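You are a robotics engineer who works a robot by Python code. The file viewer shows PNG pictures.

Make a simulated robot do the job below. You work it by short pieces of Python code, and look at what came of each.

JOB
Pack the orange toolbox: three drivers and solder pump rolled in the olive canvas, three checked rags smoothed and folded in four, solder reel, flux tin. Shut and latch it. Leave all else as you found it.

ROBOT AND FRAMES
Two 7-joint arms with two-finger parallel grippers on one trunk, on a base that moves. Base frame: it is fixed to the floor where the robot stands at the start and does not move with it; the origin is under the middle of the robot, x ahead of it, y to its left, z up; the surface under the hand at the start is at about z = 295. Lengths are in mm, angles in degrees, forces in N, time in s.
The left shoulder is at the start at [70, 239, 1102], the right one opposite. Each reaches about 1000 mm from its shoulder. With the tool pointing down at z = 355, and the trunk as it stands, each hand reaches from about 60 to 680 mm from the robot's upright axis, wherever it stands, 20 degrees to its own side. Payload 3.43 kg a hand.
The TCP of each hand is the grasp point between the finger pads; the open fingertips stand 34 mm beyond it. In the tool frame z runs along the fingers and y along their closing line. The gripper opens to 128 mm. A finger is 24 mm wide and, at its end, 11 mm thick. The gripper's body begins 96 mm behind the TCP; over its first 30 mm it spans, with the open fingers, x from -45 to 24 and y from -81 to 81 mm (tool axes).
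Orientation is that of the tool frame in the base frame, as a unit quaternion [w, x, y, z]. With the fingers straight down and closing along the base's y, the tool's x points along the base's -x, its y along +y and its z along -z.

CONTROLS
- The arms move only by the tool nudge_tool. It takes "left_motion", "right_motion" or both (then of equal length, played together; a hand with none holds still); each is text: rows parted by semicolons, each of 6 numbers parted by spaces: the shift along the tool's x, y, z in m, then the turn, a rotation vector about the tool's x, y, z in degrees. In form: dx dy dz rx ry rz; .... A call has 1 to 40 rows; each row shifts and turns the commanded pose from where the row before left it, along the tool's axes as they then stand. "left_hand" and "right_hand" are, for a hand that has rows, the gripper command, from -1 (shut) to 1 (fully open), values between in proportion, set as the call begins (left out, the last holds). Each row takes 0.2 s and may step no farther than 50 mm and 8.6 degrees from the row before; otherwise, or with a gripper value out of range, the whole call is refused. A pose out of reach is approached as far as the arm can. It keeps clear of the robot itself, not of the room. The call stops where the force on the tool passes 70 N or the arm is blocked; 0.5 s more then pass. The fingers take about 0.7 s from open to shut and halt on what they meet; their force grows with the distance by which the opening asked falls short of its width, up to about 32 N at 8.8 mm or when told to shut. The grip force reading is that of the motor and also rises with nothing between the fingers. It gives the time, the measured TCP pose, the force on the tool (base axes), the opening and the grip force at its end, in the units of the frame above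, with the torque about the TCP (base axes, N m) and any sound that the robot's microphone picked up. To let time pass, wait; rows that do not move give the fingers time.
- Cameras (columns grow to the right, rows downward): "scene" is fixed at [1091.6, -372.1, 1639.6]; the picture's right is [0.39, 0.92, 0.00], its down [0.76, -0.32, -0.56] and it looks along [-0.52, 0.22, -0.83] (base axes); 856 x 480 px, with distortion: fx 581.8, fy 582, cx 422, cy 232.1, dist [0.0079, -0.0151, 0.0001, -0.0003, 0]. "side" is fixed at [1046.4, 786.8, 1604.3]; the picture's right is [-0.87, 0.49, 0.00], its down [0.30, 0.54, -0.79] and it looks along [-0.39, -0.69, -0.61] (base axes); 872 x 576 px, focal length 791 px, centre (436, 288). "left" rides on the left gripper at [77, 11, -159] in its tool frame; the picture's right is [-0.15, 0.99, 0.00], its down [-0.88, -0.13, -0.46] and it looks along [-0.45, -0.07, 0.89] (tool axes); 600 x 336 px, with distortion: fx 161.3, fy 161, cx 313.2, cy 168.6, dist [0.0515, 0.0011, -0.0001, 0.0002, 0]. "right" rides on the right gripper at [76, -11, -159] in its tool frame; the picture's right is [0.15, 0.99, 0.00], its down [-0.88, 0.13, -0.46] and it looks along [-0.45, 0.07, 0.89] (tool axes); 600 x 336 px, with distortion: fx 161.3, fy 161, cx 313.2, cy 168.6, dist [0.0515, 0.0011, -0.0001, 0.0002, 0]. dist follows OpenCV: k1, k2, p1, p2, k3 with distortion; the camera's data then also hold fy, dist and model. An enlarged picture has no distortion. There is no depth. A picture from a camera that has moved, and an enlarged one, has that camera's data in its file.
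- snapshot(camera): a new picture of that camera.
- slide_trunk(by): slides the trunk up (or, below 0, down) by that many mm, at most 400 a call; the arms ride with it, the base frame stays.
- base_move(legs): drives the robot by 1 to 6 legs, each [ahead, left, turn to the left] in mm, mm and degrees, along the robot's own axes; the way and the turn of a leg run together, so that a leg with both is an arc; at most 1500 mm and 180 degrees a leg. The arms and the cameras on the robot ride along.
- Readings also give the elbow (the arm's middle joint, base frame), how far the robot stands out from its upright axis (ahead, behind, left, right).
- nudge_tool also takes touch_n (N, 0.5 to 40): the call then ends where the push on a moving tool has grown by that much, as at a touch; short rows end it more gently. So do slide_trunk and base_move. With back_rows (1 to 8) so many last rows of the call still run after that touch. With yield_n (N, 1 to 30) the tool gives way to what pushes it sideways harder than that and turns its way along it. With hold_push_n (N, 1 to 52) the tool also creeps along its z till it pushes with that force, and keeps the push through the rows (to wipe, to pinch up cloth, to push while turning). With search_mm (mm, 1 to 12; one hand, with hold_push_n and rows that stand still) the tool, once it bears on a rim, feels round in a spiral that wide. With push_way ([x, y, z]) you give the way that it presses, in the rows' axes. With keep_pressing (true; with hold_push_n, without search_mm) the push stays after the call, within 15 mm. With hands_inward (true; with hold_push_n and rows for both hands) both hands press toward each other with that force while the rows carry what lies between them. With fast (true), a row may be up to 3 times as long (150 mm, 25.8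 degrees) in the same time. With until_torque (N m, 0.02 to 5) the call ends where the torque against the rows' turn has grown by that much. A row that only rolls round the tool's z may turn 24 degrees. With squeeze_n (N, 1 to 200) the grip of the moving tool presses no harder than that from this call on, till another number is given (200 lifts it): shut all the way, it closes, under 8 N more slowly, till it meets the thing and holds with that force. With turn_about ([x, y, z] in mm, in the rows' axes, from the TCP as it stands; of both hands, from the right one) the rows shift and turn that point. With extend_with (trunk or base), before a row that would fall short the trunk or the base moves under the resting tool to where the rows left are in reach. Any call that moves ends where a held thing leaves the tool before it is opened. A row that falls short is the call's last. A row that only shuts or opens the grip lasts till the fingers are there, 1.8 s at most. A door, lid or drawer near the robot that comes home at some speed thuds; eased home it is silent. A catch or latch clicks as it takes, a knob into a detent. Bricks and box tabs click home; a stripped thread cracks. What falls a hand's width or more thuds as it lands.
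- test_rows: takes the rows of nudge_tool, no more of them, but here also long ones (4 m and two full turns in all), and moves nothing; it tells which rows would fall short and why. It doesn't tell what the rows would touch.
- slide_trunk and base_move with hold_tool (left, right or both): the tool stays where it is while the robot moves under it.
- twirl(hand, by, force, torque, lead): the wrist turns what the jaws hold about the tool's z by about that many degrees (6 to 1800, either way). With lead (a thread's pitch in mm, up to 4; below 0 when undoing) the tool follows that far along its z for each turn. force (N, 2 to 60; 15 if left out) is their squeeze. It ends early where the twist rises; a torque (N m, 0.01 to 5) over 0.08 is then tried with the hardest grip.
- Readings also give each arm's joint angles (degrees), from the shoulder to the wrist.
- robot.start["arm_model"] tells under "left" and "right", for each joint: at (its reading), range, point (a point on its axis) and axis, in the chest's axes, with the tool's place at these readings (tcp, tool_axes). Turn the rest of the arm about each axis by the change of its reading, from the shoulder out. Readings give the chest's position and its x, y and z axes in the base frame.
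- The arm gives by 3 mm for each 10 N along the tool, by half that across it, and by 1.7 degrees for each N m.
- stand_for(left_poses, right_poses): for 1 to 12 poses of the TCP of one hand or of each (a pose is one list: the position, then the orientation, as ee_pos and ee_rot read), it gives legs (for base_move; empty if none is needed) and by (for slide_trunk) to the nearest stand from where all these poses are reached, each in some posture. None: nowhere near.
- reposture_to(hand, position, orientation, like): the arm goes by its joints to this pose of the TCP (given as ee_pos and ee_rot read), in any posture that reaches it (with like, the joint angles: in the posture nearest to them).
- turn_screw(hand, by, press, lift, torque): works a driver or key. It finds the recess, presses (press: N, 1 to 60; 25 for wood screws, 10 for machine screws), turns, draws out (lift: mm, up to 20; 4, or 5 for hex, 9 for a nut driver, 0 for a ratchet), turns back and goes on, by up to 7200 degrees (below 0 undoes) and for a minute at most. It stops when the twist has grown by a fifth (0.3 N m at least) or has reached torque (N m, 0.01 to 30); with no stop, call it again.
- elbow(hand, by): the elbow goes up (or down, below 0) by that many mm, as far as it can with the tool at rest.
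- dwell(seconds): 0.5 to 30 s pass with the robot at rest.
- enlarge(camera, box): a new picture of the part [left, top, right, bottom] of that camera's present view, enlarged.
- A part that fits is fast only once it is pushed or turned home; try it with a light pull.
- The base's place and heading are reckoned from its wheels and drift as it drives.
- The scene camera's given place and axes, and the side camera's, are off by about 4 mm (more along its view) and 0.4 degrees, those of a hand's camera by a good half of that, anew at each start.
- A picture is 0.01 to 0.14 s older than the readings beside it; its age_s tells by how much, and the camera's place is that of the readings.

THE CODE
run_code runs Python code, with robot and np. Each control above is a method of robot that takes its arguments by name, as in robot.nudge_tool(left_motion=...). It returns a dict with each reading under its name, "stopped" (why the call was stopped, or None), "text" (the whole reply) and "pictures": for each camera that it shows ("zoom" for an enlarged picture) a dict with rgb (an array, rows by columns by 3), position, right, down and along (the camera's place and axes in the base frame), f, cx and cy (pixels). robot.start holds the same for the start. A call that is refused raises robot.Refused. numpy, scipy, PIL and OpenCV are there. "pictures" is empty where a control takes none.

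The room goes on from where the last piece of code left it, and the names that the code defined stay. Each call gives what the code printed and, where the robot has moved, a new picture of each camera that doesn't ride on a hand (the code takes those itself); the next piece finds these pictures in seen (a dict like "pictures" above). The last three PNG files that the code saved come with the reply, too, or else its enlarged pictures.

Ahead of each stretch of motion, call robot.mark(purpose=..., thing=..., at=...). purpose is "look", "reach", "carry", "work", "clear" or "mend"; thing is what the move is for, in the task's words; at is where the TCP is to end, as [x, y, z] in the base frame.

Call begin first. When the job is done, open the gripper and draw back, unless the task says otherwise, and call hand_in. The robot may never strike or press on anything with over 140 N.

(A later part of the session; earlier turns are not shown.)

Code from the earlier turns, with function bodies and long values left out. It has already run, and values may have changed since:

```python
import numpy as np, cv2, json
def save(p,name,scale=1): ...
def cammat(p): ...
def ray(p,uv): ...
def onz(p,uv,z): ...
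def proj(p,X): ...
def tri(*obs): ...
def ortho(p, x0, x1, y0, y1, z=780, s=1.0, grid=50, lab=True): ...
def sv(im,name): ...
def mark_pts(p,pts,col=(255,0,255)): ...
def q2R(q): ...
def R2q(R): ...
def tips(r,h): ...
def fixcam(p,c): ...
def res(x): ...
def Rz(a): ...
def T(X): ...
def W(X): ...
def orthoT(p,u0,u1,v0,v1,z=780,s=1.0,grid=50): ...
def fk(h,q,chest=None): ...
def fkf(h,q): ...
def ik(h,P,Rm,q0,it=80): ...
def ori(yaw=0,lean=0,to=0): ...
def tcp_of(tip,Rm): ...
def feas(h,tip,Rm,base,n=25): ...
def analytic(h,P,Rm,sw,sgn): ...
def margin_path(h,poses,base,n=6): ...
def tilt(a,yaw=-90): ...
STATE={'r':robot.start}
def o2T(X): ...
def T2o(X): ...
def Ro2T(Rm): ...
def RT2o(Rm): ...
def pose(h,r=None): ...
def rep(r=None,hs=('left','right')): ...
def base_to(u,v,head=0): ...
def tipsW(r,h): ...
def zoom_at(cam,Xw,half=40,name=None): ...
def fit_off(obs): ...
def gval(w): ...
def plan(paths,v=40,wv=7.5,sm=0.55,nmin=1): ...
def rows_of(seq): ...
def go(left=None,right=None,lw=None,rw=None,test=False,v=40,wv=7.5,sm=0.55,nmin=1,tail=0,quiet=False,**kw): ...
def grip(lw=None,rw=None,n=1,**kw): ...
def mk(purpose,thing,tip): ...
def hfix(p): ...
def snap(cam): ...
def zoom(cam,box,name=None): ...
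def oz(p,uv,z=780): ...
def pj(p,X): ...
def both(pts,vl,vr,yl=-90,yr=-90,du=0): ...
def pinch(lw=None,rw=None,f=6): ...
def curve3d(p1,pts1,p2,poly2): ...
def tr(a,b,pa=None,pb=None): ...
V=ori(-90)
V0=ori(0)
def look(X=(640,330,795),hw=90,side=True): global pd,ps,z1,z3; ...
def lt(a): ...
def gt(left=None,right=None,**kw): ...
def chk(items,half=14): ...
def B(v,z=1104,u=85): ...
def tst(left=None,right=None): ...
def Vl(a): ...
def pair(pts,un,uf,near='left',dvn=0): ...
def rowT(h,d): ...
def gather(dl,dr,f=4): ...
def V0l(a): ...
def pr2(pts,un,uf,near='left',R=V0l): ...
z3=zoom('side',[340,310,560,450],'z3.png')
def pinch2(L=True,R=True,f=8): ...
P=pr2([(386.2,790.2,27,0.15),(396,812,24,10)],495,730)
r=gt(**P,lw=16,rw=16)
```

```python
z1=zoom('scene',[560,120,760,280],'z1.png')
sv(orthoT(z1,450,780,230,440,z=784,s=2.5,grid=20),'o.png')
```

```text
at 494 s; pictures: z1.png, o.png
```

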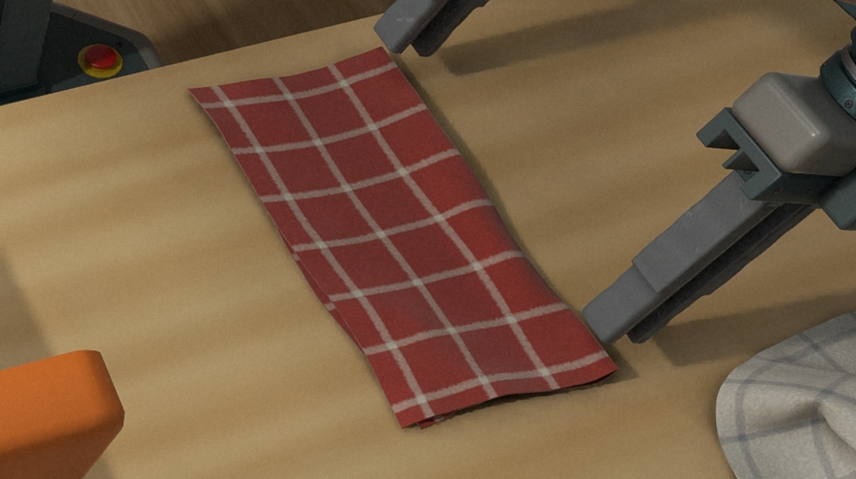

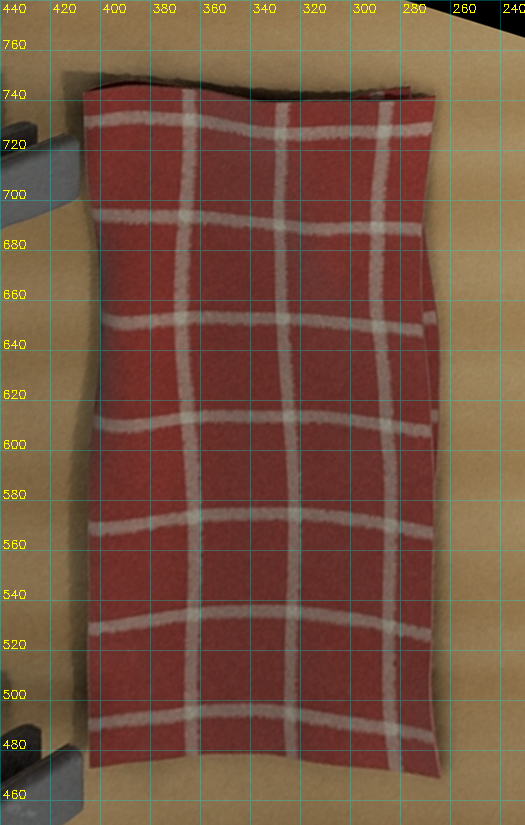

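```python
mk('reach','red checked rag, second fold',(609,334,783))
Lp=[((510,500,860),ori(-20,14,90),35),((660,590,885),ori(-70,4,90),40),((700,600,885),V,20),((705,601,885),V,3)]
Rp=[((725,365,845),ori(-10,12,90),12),((650,336,845),ori(-65,3,90),20),((609,334,812),V,14),((609,334,783.5),V,6)]
r=gt(left=Lp,right=Rp,lw=40,rw=52)
def pinch3(L=False,R=True,f=8,mid=13):
    z='0 0 0 0 0 0';a={};hs=[h for h,w in(('left',L),('right',R)) if w]
    for h in hs: a[h+'_motion']=z+';'+z
    STATE['r']=robot.nudge_tool(**a,hold_push_n=f);rep(hs=hs)
    grip(lw=mid if L else None,rw=mid if R else None,n=1,hold_push_n=f)
    # ease off the table, then shut
    up={h+'_motion':'0 0 %.4f 0 0 0'%(-(0.0003*f+0.0008)) for h in hs}
    STATE['r']=robot.nudge_tool(**up)
    return grip(lw=0 if L else None,rw=0 if R else None,n=1)
r=pinch3(f=9,mid=15)
look((610,330,790),110)
```

```text
["left joints allow a turn about the tool's z of: [130.0, -210.0]", "right joints allow a turn about the tool's z of: [170.0, -170.0]"]
t 498.5 stopped None
  left tip [706.1 600.  885.3] z [-0.0, 0.0, -1.0] w 40.3 gf 0.0 F [ 0.4 -1.2  0. ] q [103, 47, -101, 99, 98, -88, -39] elb [ 465.  839. 1169.]
  right tip [608.2 334.5 783.1] z [-0.0, 0.0, -1.0] w 52.3 gf 0.0 F [-0.5  0.9  0.4] q [99, 11, -109, 105, -86, 71, 1] elb [ 577.   13. 1162.]
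t 499.2 stopped None
  right tip [608.4 334.6 781.8] z [-0.0, 0.0, -1.0] w 52.3 gf 0.0 F [-1.  -0.5 11. ] q [99, 11, -109, 105, -86, 71, 1] elb [ 577.   13. 1160.]
["right joints allow a turn about the tool's z of: [170.0, -170.0]"]
t 500.3 stopped None
  right tip [607.9 335.1 781.8] z [0.0, 0.0, -1.0] w 14.3 gf 3.3 F [-1.4  0.7 10.1] q [99, 11, -109, 105, -86, 71, 2] elb [ 577.   13. 1160.]
["right joints allow a turn about the tool's z of: [170.0, -170.0]"]
t 501.6 stopped None
  right tip [608.5 334.5 782.6] z [-0.0, -0.0, -1.0] w 8.2 gf 20.5 F [-0.5  0.8  1.7] q [99, 11, -109, 104, -86, 71, 1] elb [ 577.   13. 1161.]
at 502 s; pictures: scene, side, z1.png, z3.png
```

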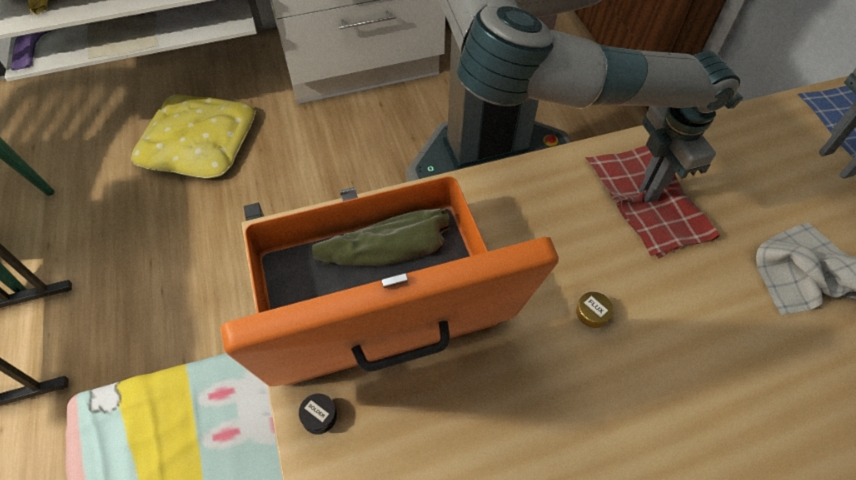

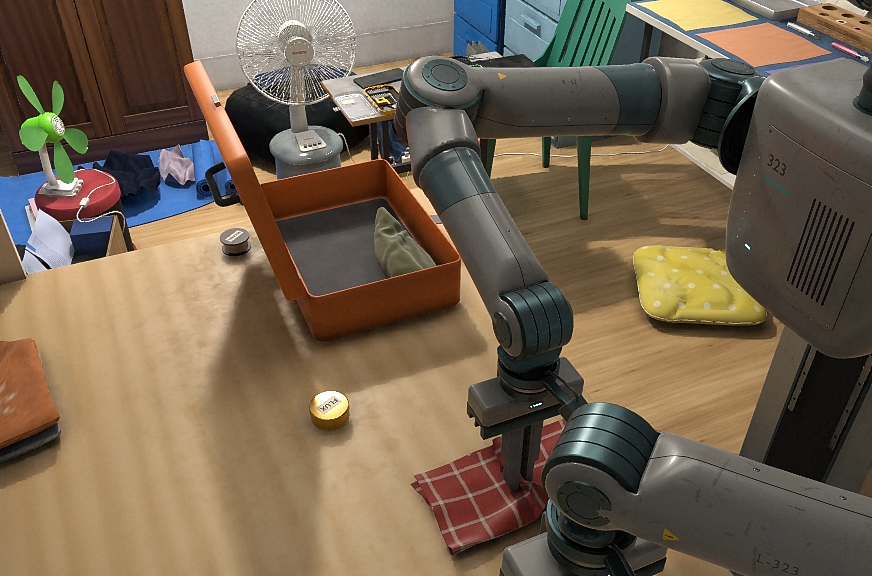

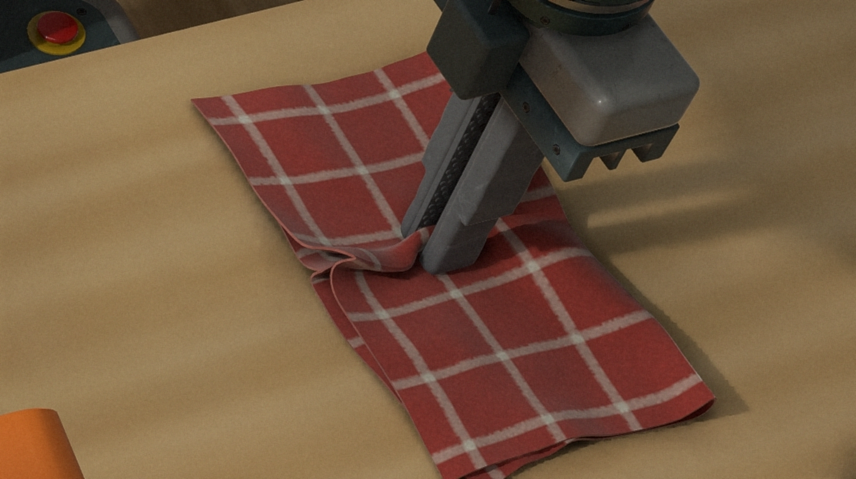

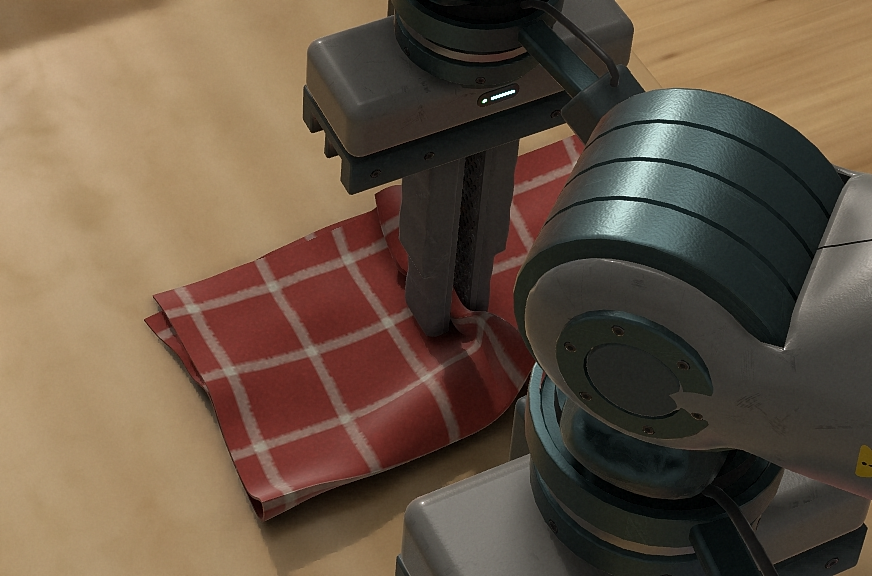

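```python
mk('carry','red checked rag, folded in four',(640,-237,805))
r=gt(right=[((608.5,332,830),V,12),((612,300,935),V,22)],tail=2)
look((610,300,880),100)
```

```text
["right joints allow a turn about the tool's z of: [210.0, -170.0]"]
t 504.2 stopped None
  right tip [612.1 299.6 933.9] z [-0.0, 0.01, -1.0] w 2.9 gf 32.0 F [-0.3  0.6 -1. ] q [111, 18, -100, 106, -72, 81, -5] elb [ 547.  -33. 1248.]
at 505 s; pictures: scene, side, z1.png, z3.png
```

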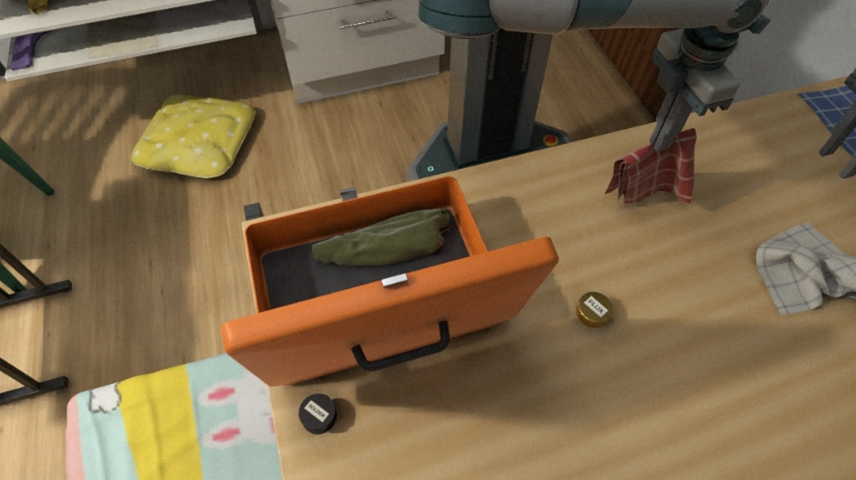

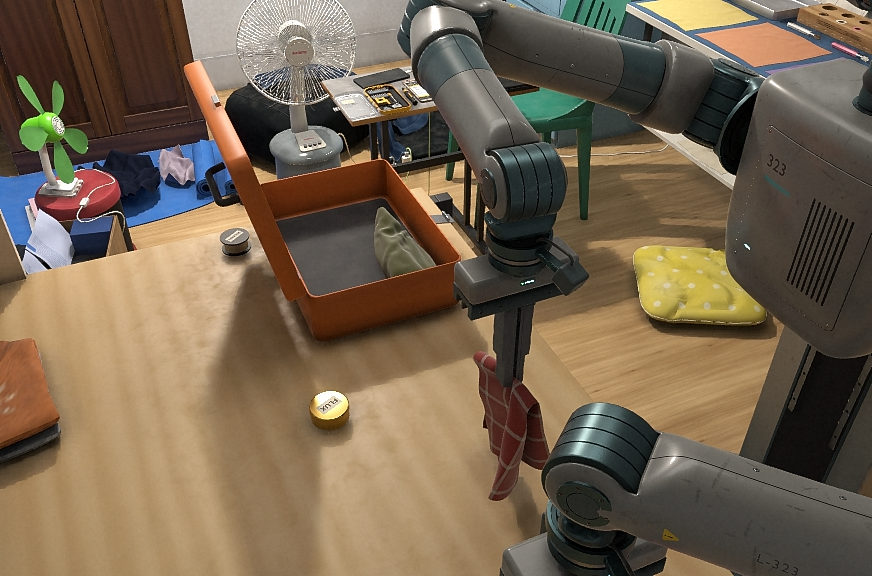

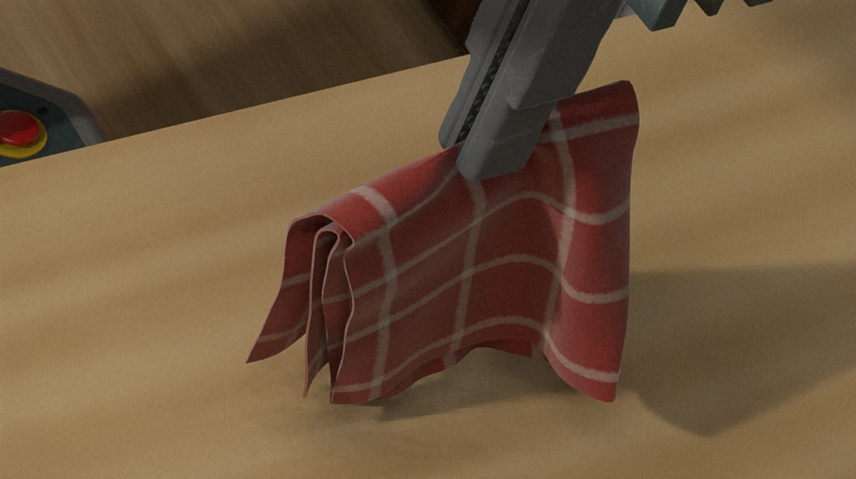

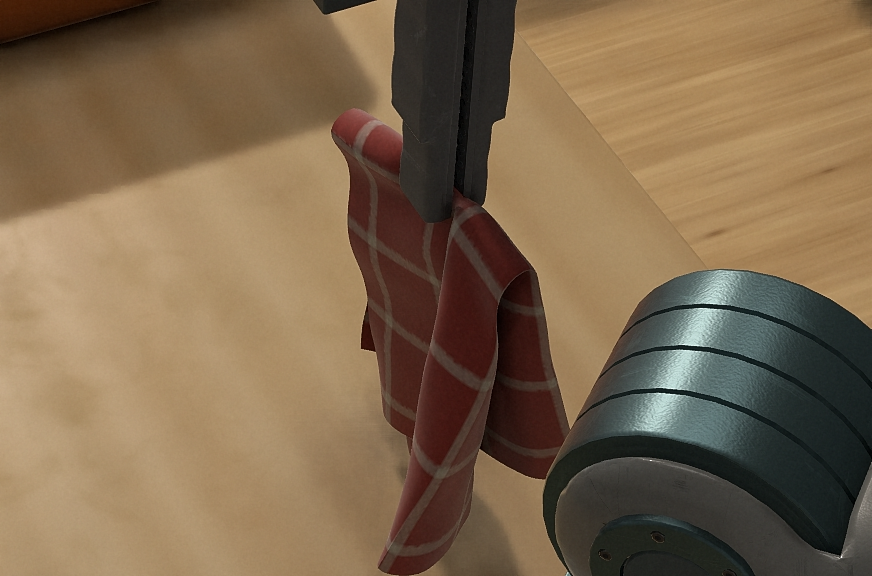

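```python
def Vr_(a): return ori(-90,a,180)
r=gt(right=[((635,130,1005),Vr_(18),30),((680,-100,1015),Vr_(45),35),((690,-237,965),Vr_(52),25)],tail=2)
look((720,-237,900),100)
```

```text
["right joints allow a turn about the tool's z of: [220.0, -120.0]"]
t 510.9 stopped None
  right tip [ 688.7 -236.5  965.9] z [0.79, -0.0, -0.62] w 2.7 gf 31.8 F [-1.   0.2 -2.7] q [112, 94, -106, 121, -116, 51, -53] elb [ 161. -362. 1099.]
at 511 s; pictures: scene, side, z1.png, z3.png
```

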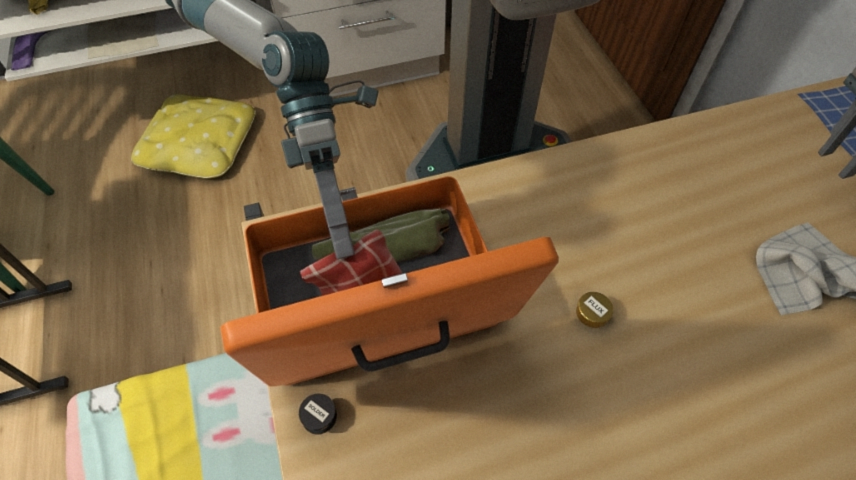

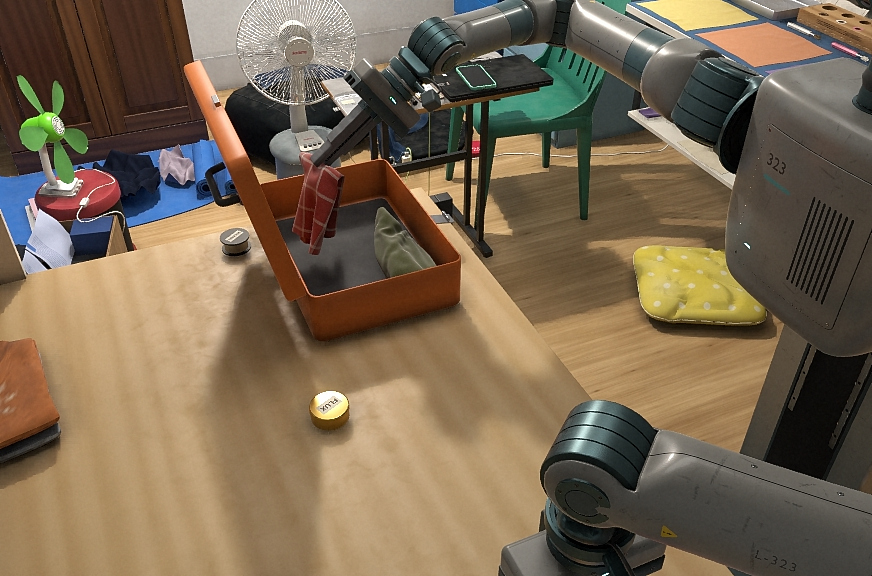

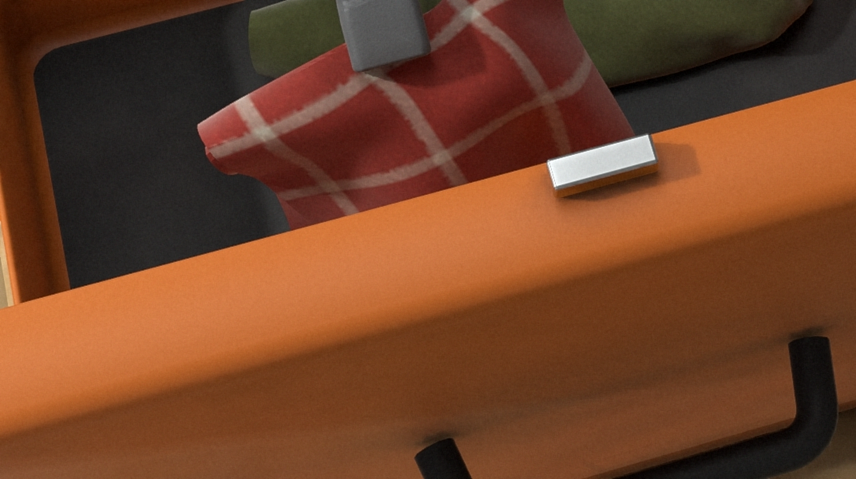

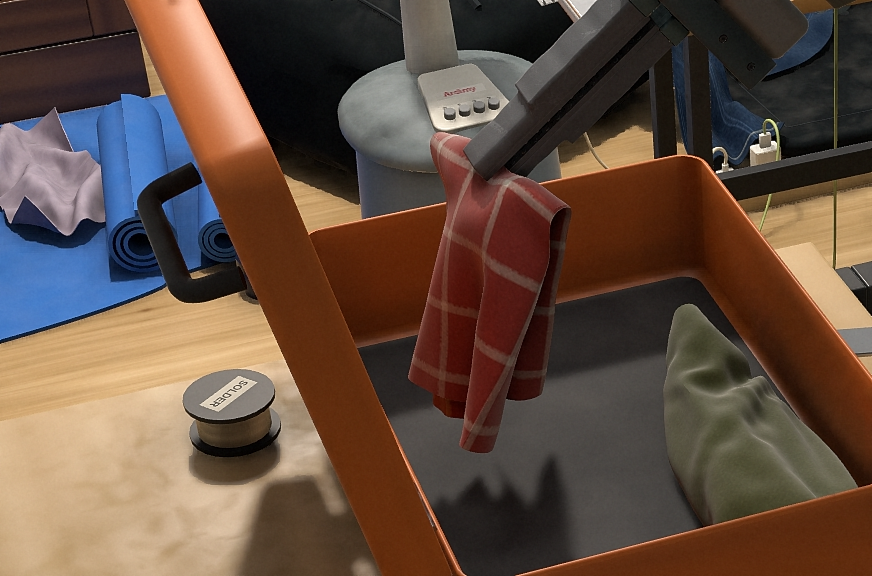

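```python
pr=snap('right');c=pj(pr,np.array([[705,-237,890]]))[0];print(c)
zr=zoom('right',[c[0]-100,c[1]-70,c[0]+100,c[1]+60],'zr.png')
for uv in [(409,378),(476,450),(540,397),(440,412)]:
    print(uv,[oz(z3,uv,z).round().tolist() for z in (835,850,865)])
```

```text
[281.4 135.8]
(409, 378) [[738.0, -257.0, 835.0], [742.0, -235.0, 850.0], [747.0, -213.0, 865.0]]
(476, 450) [[723.0, -176.0, 835.0], [728.0, -155.0, 850.0], [732.0, -134.0, 865.0]]
(540, 397) [[677.0, -211.0, 835.0], [682.0, -189.0, 850.0], [688.0, -168.0, 865.0]]
(440, 412) [[731.0, -218.0, 835.0], [736.0, -197.0, 850.0], [740.0, -175.0, 865.0]]
at 511 s; pictures: zr.png
```

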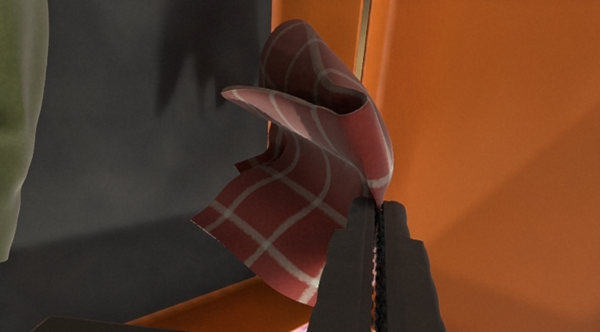

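```python
r=gt(right=[((600,-237,965),Vr_(48),22),((588,-237,940),Vr_(46),12),((612,-237,905),Vr_(40),12),((660,-237,862),Vr_(30),14),((715,-237,822),Vr_(17),14),((742,-237,804),Vr_(8),8)])
look((700,-237,810),90)
pr=snap('right');zr=zoom('right',[130,20,430,230],'zr.png')
```

```text
["right joints allow a turn about the tool's z of: [250.0, -100.0]"]
t 516.5 stopped None
  right tip [ 742.9 -237.4  805.4] z [0.14, -0.0, -0.99] w 2.7 gf 32.5 F [-0.9 -0.5  1.6] q [103, 62, -114, 81, -85, 70, -73] elb [ 375. -299. 1141.]
at 517 s; pictures: scene, side, z1.png, z3.png, zr.png
```

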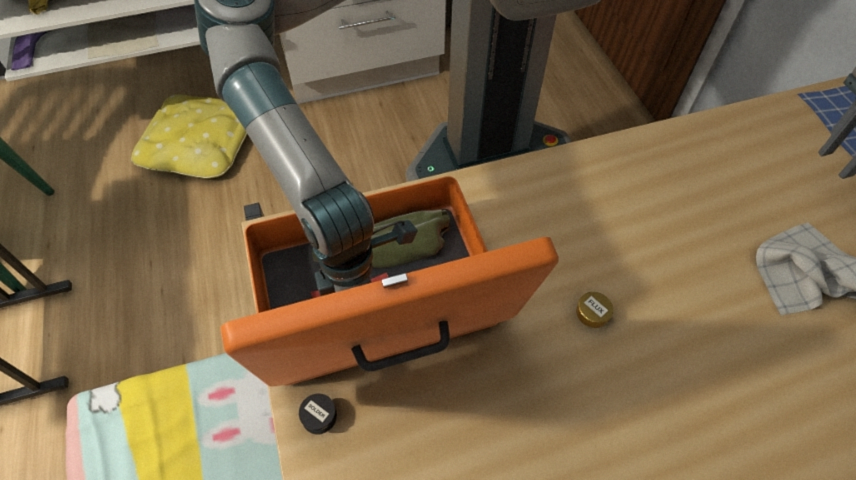

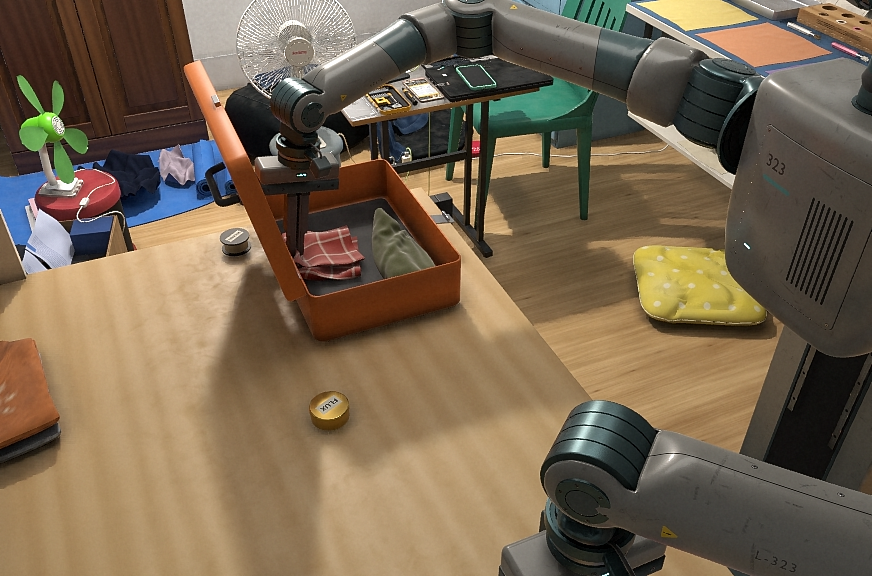

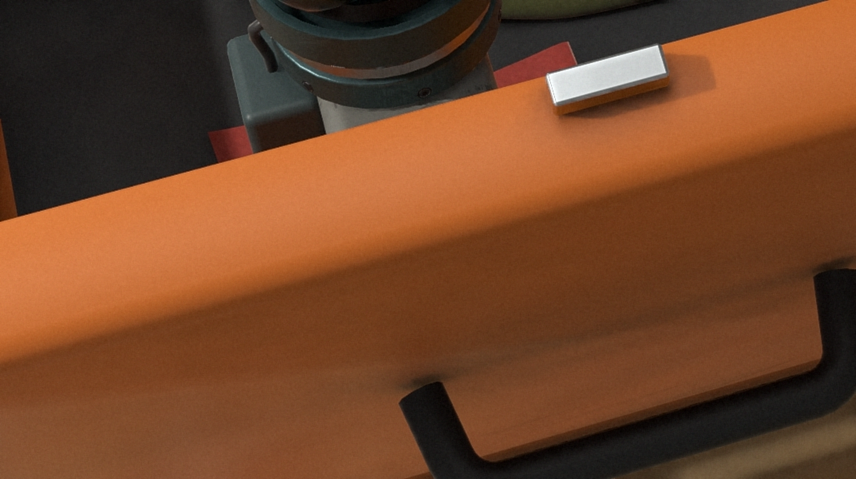

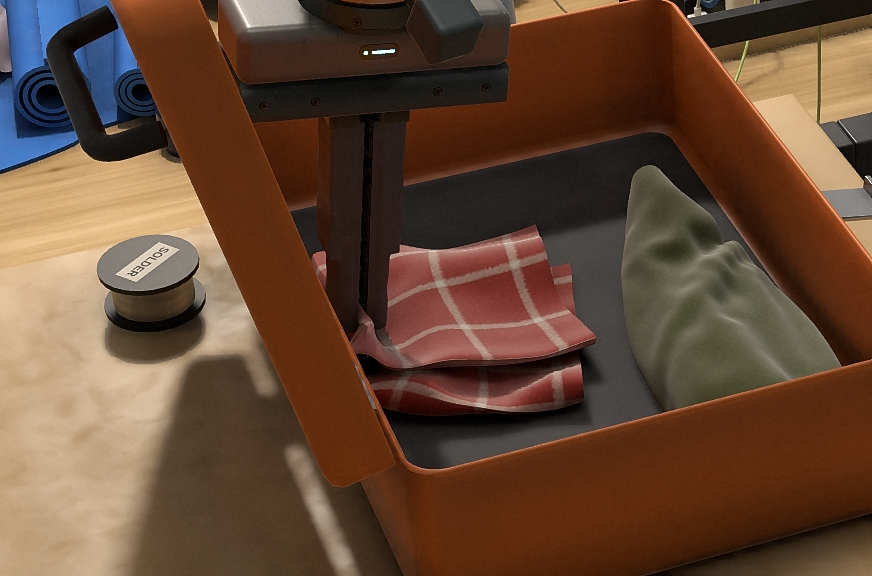

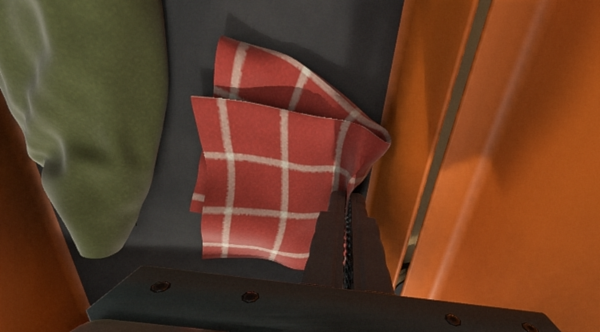

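```python
a=orthoT(zr,600,790,-330,-120,z=799,s=3,grid=20);b=orthoT(z3,600,790,-330,-120,z=799,s=3,grid=20);sv(np.hstack([a,b]),'o.png')
for nm,x,y in [('top spine corner',(191,96),(597,342)),('bottom spine corner',(222,37),(584,400)),('top open corner',(202,260),(537,226)),('3rd',(191,211),(570,265))]: print(nm,tr(x,y,zr,z3))
```

```text
top spine corner (array([ 636.3, -173.8,  801.4]), array([0.4, 0.4]))
bottom spine corner (array([ 654.8, -139.8,  794.5]), array([0.7, 0.7]))
top open corner (array([ 625.6, -305.2,  787.9]), array([0.2, 0.2]))
3rd (array([ 623.5, -256.4,  792.4]), array([0.1, 0.1]))
at 517 s; pictures: o.png
```

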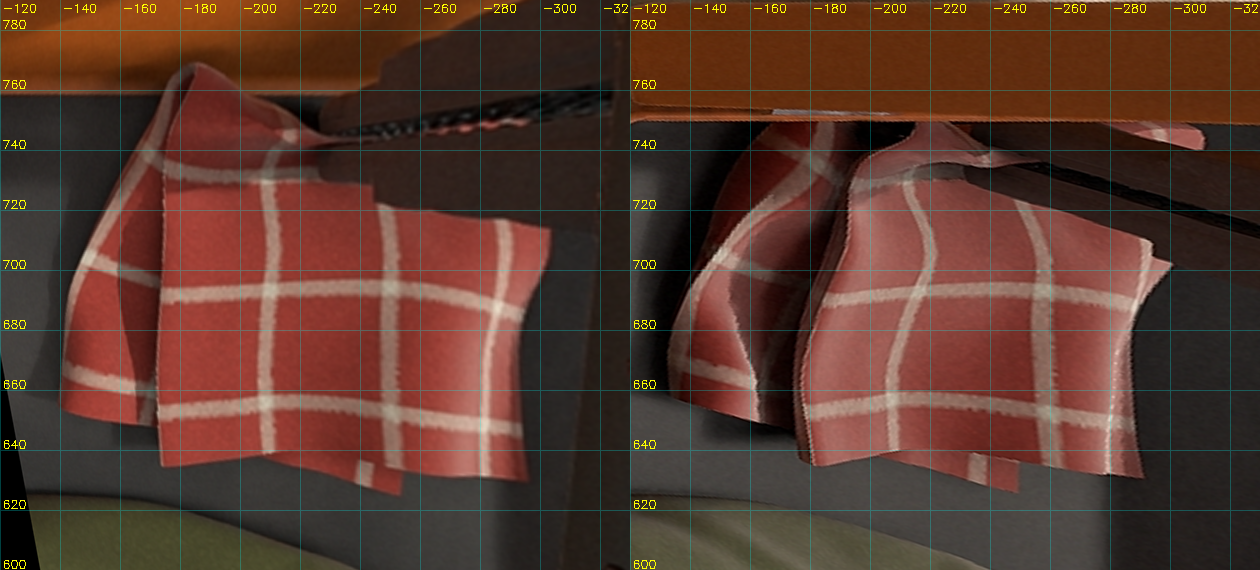

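```python
mk('clear','red checked rag',(690,-220,880))
r=gt(right=[((742,-237,805.5),Vr_(8),0.4),((738,-237,830),Vr_(8),9),((700,-220,880),Vr_(5),18)],rw=14)
look((700,-237,810),90)
pr=snap('right');zr=zoom('right',[200,50,440,220],'zr.png')
a=orthoT(zr,600,790,-330,-120,z=799,s=3,grid=20);b=orthoT(z3,600,790,-330,-120,z=799,s=3,grid=20);sv(np.hstack([a,b]),'o.png')
```

```text
["right joints allow a turn about the tool's z of: [240.0, -100.0]"]
t 519.6 stopped None
  right tip [ 699.9 -220.   879. ] z [0.09, 0.01, -1.0] w 13.9 gf 0.0 F [-0.1  0.4 -0.7] q [112, 66, -114, 89, -83, 81, -69] elb [ 346. -311. 1168.]
at 520 s; pictures: scene, side, z3.png, zr.png, o.png
```

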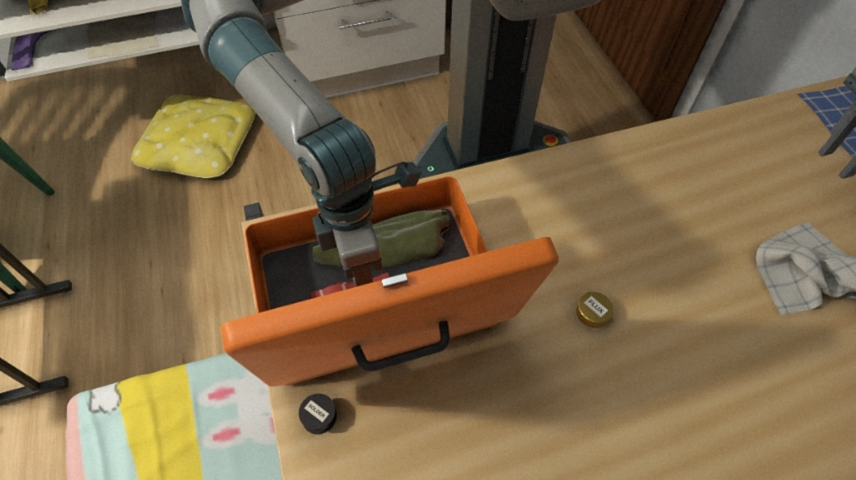

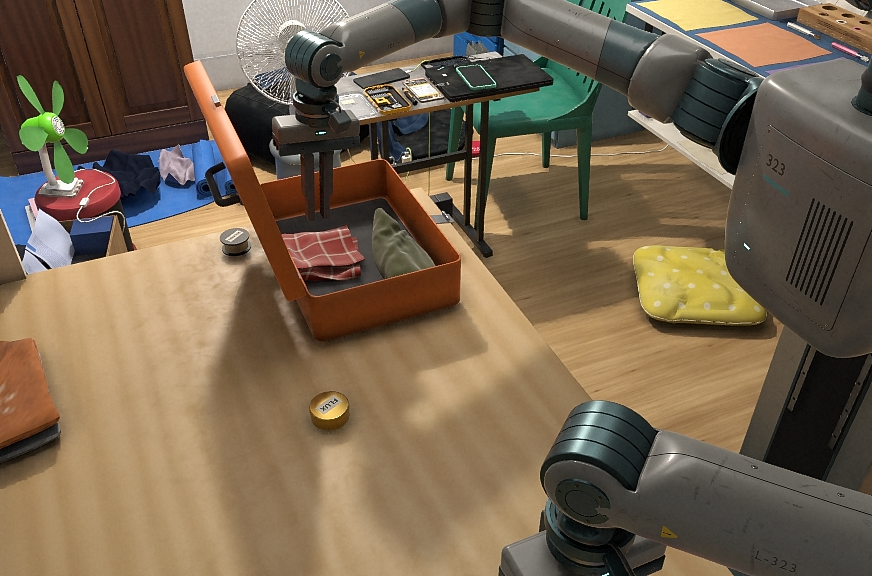

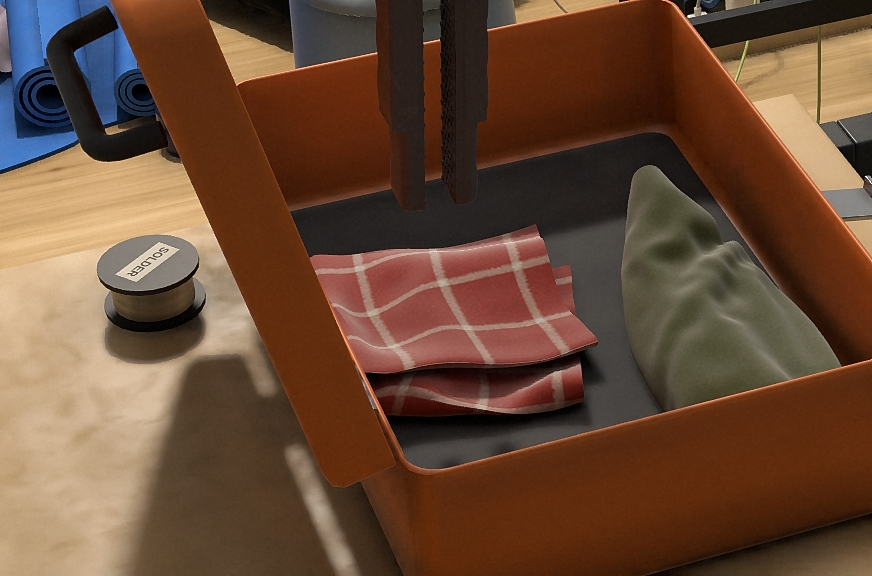

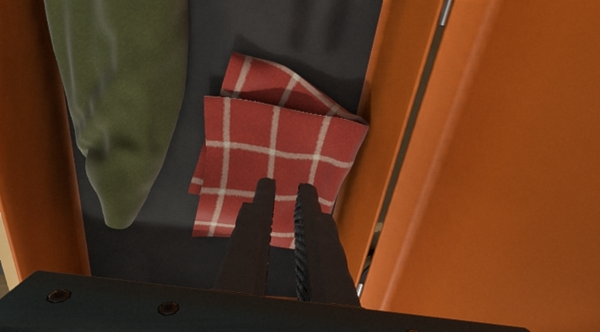

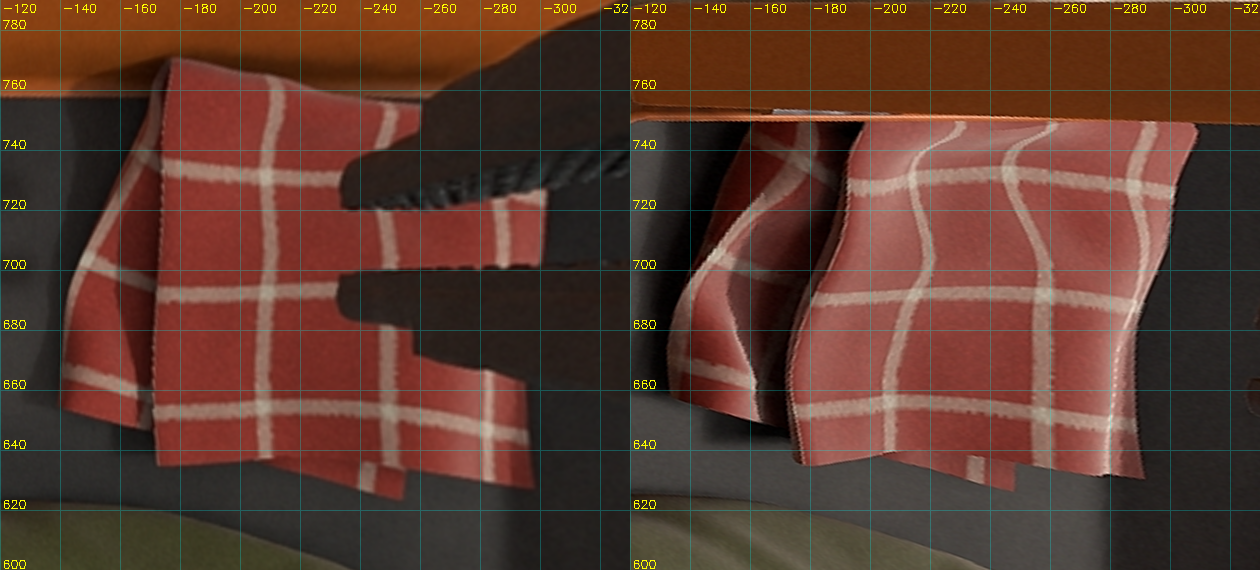

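```python
pl=snap('left');c=pj(pl,np.array([[830,560,790]]))[0];print(c)
zl=zoom('left',[330,60,540,230],'zl.png')
zw=zoom('scene',[746,215,856,325],'zw.png')
sv(orthoT(pl,700,980,390,740,z=783,s=2.5,grid=20),'o.png')
```

```text
[382.7 144.6]
at 520 s; pictures: zl.png, zw.png, o.png
```

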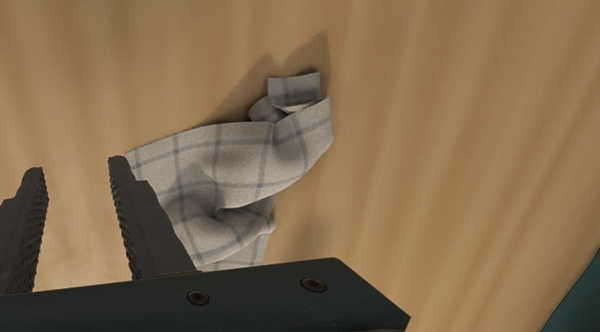

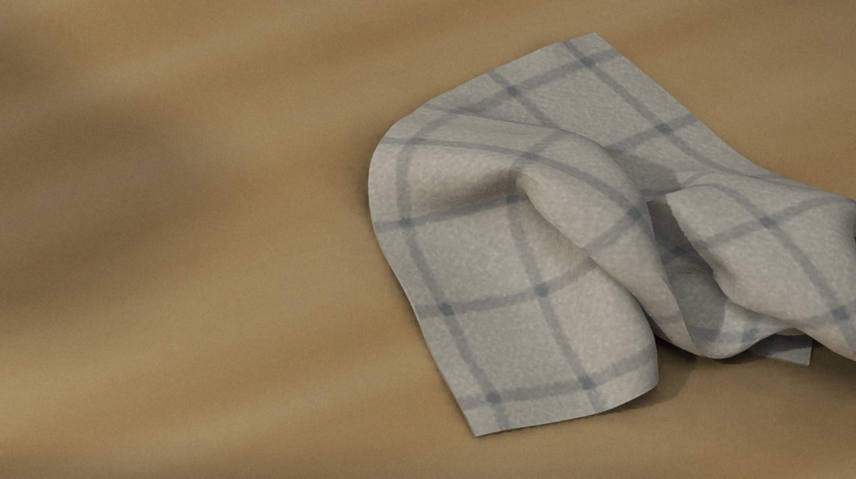

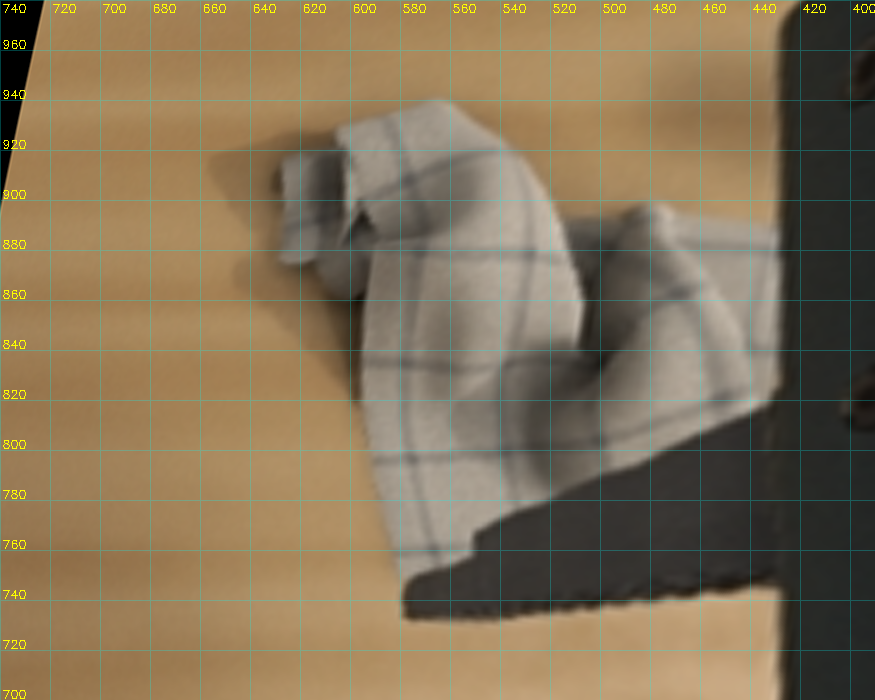

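```python
A=oz(zw,(595,33),781);As=oz(zw,(690,112),781);Ah=oz(zw,(520,56),781)
Bc=oz(zw,(476,436),781);Bs=oz(zw,(600,413),781);Bh=oz(zw,(415,315),781)
un=lambda x:(x/np.linalg.norm(x))
print(A,As,Ah,un(As-A).round(2),un(Ah-A).round(2));print(Bc,Bs,Bh,un(Bs-Bc).round(2),un(Bh-Bc).round(2))
dA=un(As-A);dB=un(Bs-Bc)
cA=A+30*dA+15*un(Ah-A);cB=Bc+27*dB+15*un(Bh-Bc)
yA=np.degrees(np.arctan2(-dA[0],dA[1]));yB=np.degrees(np.arctan2(-dB[0],dB[1]));print(cA,yA,cB,yB)
RA=ori(yA);RB=ori(yB,16,180+yB)
tst(left=[((cA[0],cA[1],850),RA),((cA[0],cA[1],782),RA)],right=[((700,0,930),ori(-60,8,180)),((cB[0]-15,cB[1]-20,860),RB),((cB[0],cB[1],784),RB)])
```

```text
[749.1 578.8 781. ] [793.5 589.8 781. ] [749.7 542.1 781. ] [ 1.   0.2 -0. ] [ 0. -1. -0.]
[890.8 417.3 781. ] [896.5 467.3 781. ] [840.2 427.2 781. ] [ 0.1  1.  -0. ] [-1.   0.2  0. ]
[778.5 571.  781. ] -76.09873968394777 [879.1 447.  781. ] -6.497614701776254
Traceback (most recent call last):
  File "code170", line 9, in <module>
    tst(left=[((cA[0],cA[1],850),RA),((cA[0],cA[1],782),RA)],right=[((700,0,930),ori(-60,8,180)),((cB[0]-15,cB[1]-20,860),RB),((cB[0],cB[1],784),RB)])
    ~~~^^^^^^^^^^^^^^^^^^^^^^^^^^^^^^^^^^^^^^^^^^^^^^^^^^^^^^^^^^^^^^^^^^^^^^^^^^^^^^^^^^^^^^^^^^^^^^^^^^^^^^^^^^^^^^^^^^^^^^^^^^^^^^^^^^^^^^^^^^^^^^^
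  File "code134", line 11, in tst
    print(robot.test_rows(**rows)['text'])
          ~~~~~~~~~~~~~~~^^^^^^^^
Refused: give rows for one hand, or as many for the one as for the other
at 520 s; pictures: none, as the robot has not moved
```

```python
mk('reach','white checked rag',(830,510,782))
cA=A+30*dA+21*un(Ah-A);cB=Bc+27*dB+10*un(Bh-Bc)
RA=ori(yA,14,yA+180);RB=ori(yB,10,180+yB);print(RA[:,2].round(2),RB[:,2].round(2),cA,cB)
Lp=[((715,560,885),V,10),((750,500,880),ori(-82,7,104),10),((cA[0],cA[1]-120,860),RA,10)]
Rp=[((680,-150,935),ori(-85,5,180),25),((760,140,930),ori(-45,8,180),45),((cB[0]-5,cB[1]-125,860),RB,35)]
r=gt(left=Lp,right=Rp,lw=44,rw=42)
legs=base_to(85,428);print(legs)
r=robot.base_move(legs=legs);STATE['r']=r;print(r['stopped'],r['robot x, y, heading']);rep()
pl=snap('left');pr=snap('right')
a=orthoT(pl,700,950,380,680,z=781,s=2,grid=20);b=orthoT(pr,700,950,380,680,z=781,s=2,grid=20);sv(np.hstack([a,b]),'o.png')
```

```text
[ 0.1 -0.2 -1. ] [ 0.2 -0.  -1. ] [778.6 565.  781. ] [884.  446.1 781. ]
["left joints allow a turn about the tool's z of: [140.0, -200.0]", "right joints allow a turn about the tool's z of: [300.0, -40.0]"]
t 524.6 stopped None
  left tip [778.3 446.1 860. ] z [0.06, -0.24, -0.97] w 44.3 gf 0.1 F [ 0.7 -1.2 -0.9] q [96, 34, -96, 87, 101, -74, -24] elb [ 529.  758. 1138.]
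  right tip [881.  320.  857.4] z [0.17, -0.03, -0.99] w 41.8 gf 0.1 F [-1.1  1.5 -0.7] q [98, 0, -105, 50, -83, 78, -124] elb [ 580.   98. 1154.]
[[0.1, 118.2, 0.15]]
None [135.0, 410.7, -6.3]
t 526.2 stopped None
  left tip [777.9 571.1 859.9] z [0.06, -0.24, -0.97] w 44.3 gf 0.0 F [-0.2 -0.8 -0.3] q [96, 34, -96, 87, 101, -74, -24] elb [ 526.  880. 1138.]
  right tip [880.8 446.  857.4] z [0.17, -0.03, -0.99] w 41.8 gf 0.0 F [-0.6  1.2 -0.5] q [98, 0, -105, 50, -83, 78, -125] elb [ 583.  222. 1154.]
at 526 s; pictures: scene, side, o.png
```

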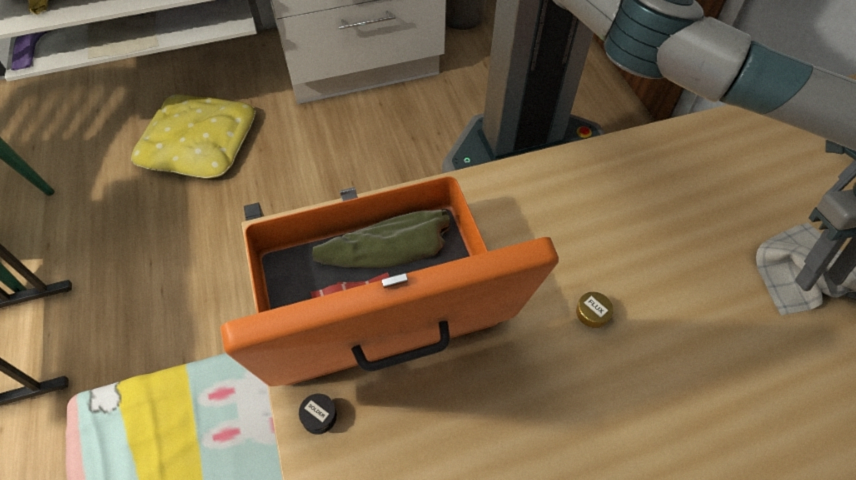

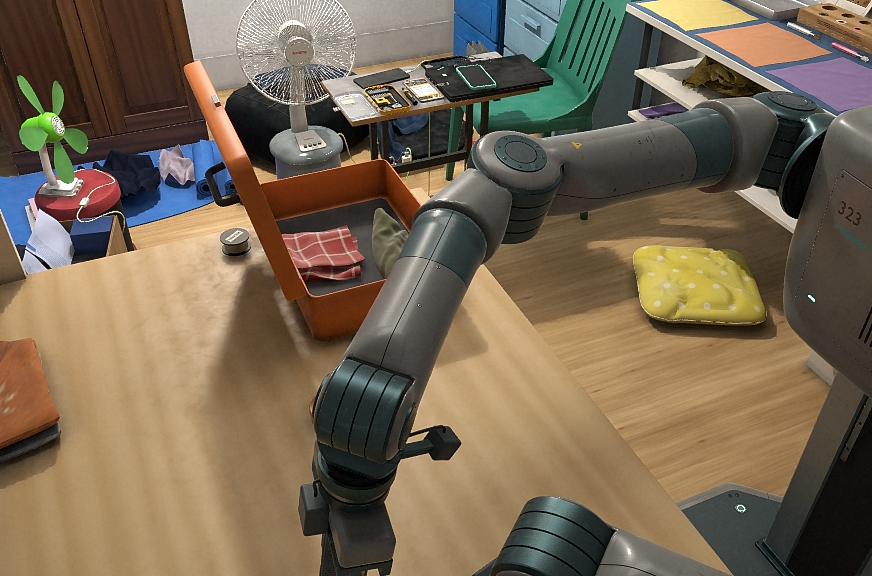

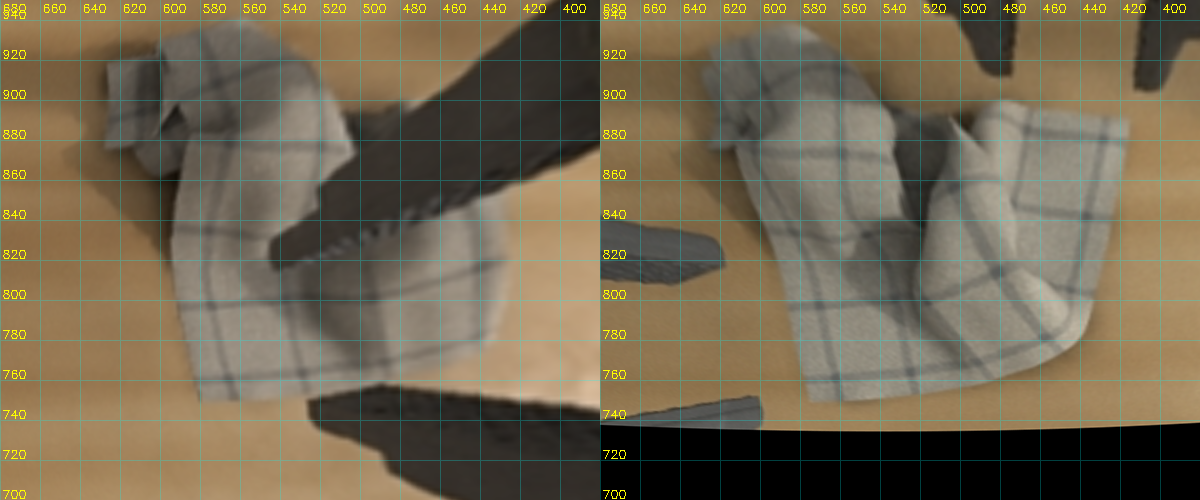

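```python
Lp=[((cA[0],cA[1],810),RA,18),((cA[0],cA[1],785.2),RA,6)]
Rp=[((cB[0],cB[1]-0.5,810),RB,18),((cB[0],cB[1]-0.5,784.4),RB,6)]
r=gt(left=Lp,right=Rp,lw=44,rw=42)
r=pinch3(L=True,R=True,f=8,mid=13)
pl=snap('left');pr=snap('right')
zl=zoom('left',[250,100,400,200],'zl.png');zr=zoom('right',[250,70,400,190],'zr.png')
```

```text
["left joints allow a turn about the tool's z of: [140.0, -200.0]", "right joints allow a turn about the tool's z of: [300.0, -40.0]"]
t 529.1 stopped None
  left tip [778.6 563.9 785.2] z [0.06, -0.24, -0.97] w 44.3 gf 0.1 F [ 1.  -1.7  0. ] q [90, 33, -98, 86, 96, -69, -24] elb [ 531.  874. 1099.]
  right tip [883.1 445.1 784.3] z [0.17, -0.02, -0.99] w 41.8 gf 0.0 F [-0.9  1.2 -0.4] q [92, -1, -106, 48, -86, 73, -124] elb [ 584.  227. 1111.]
t 529.8 stopped None
  left tip [779.  563.  784.2] z [0.06, -0.24, -0.97] w 44.3 gf 0.1 F [0.5 1.1 7.8] q [89, 33, -98, 86, 96, -69, -24] elb [ 532.  872. 1097.]
  right tip [883.8 445.1 783.3] z [0.17, -0.02, -0.99] w 41.8 gf 0.0 F [-2.2  0.6  8.1] q [92, -1, -106, 47, -86, 73, -125] elb [ 584.  229. 1108.]
["left joints allow a turn about the tool's z of: [140.0, -200.0]", "right joints allow a turn about the tool's z of: [300.0, -40.0]"]
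t 531.0 stopped None
  left tip [779.7 562.5 784.2] z [0.06, -0.24, -0.97] w 12.6 gf 2.4 F [ 1.2 -1.3  7.3] q [89, 33, -98, 86, 96, -69, -25] elb [ 532.  872. 1097.]
  right tip [884.2 445.  783.3] z [0.17, -0.02, -0.98] w 12.6 gf 1.6 F [-1.8  1.3  8.4] q [92, -1, -106, 47, -86, 73, -124] elb [ 584.  229. 1109.]
["left joints allow a turn about the tool's z of: [140.0, -200.0]", "right joints allow a turn about the tool's z of: [300.0, -40.0]"]
t 532.3 stopped None
  left tip [778.4 562.7 784.4] z [0.06, -0.24, -0.97] w 2.3 gf 31.7 F [ 1.5 -1.2  2.4] q [89, 33, -98, 86, 96, -69, -24] elb [ 531.  874. 1097.]
  right tip [883.8 445.  783.6] z [0.17, -0.02, -0.98] w 2.3 gf 31.9 F [0.4 0.4 3.2] q [92, -1, -106, 48, -86, 73, -124] elb [ 584.  227. 1110.]
at 532 s; pictures: scene, side, zl.png, zr.png
```

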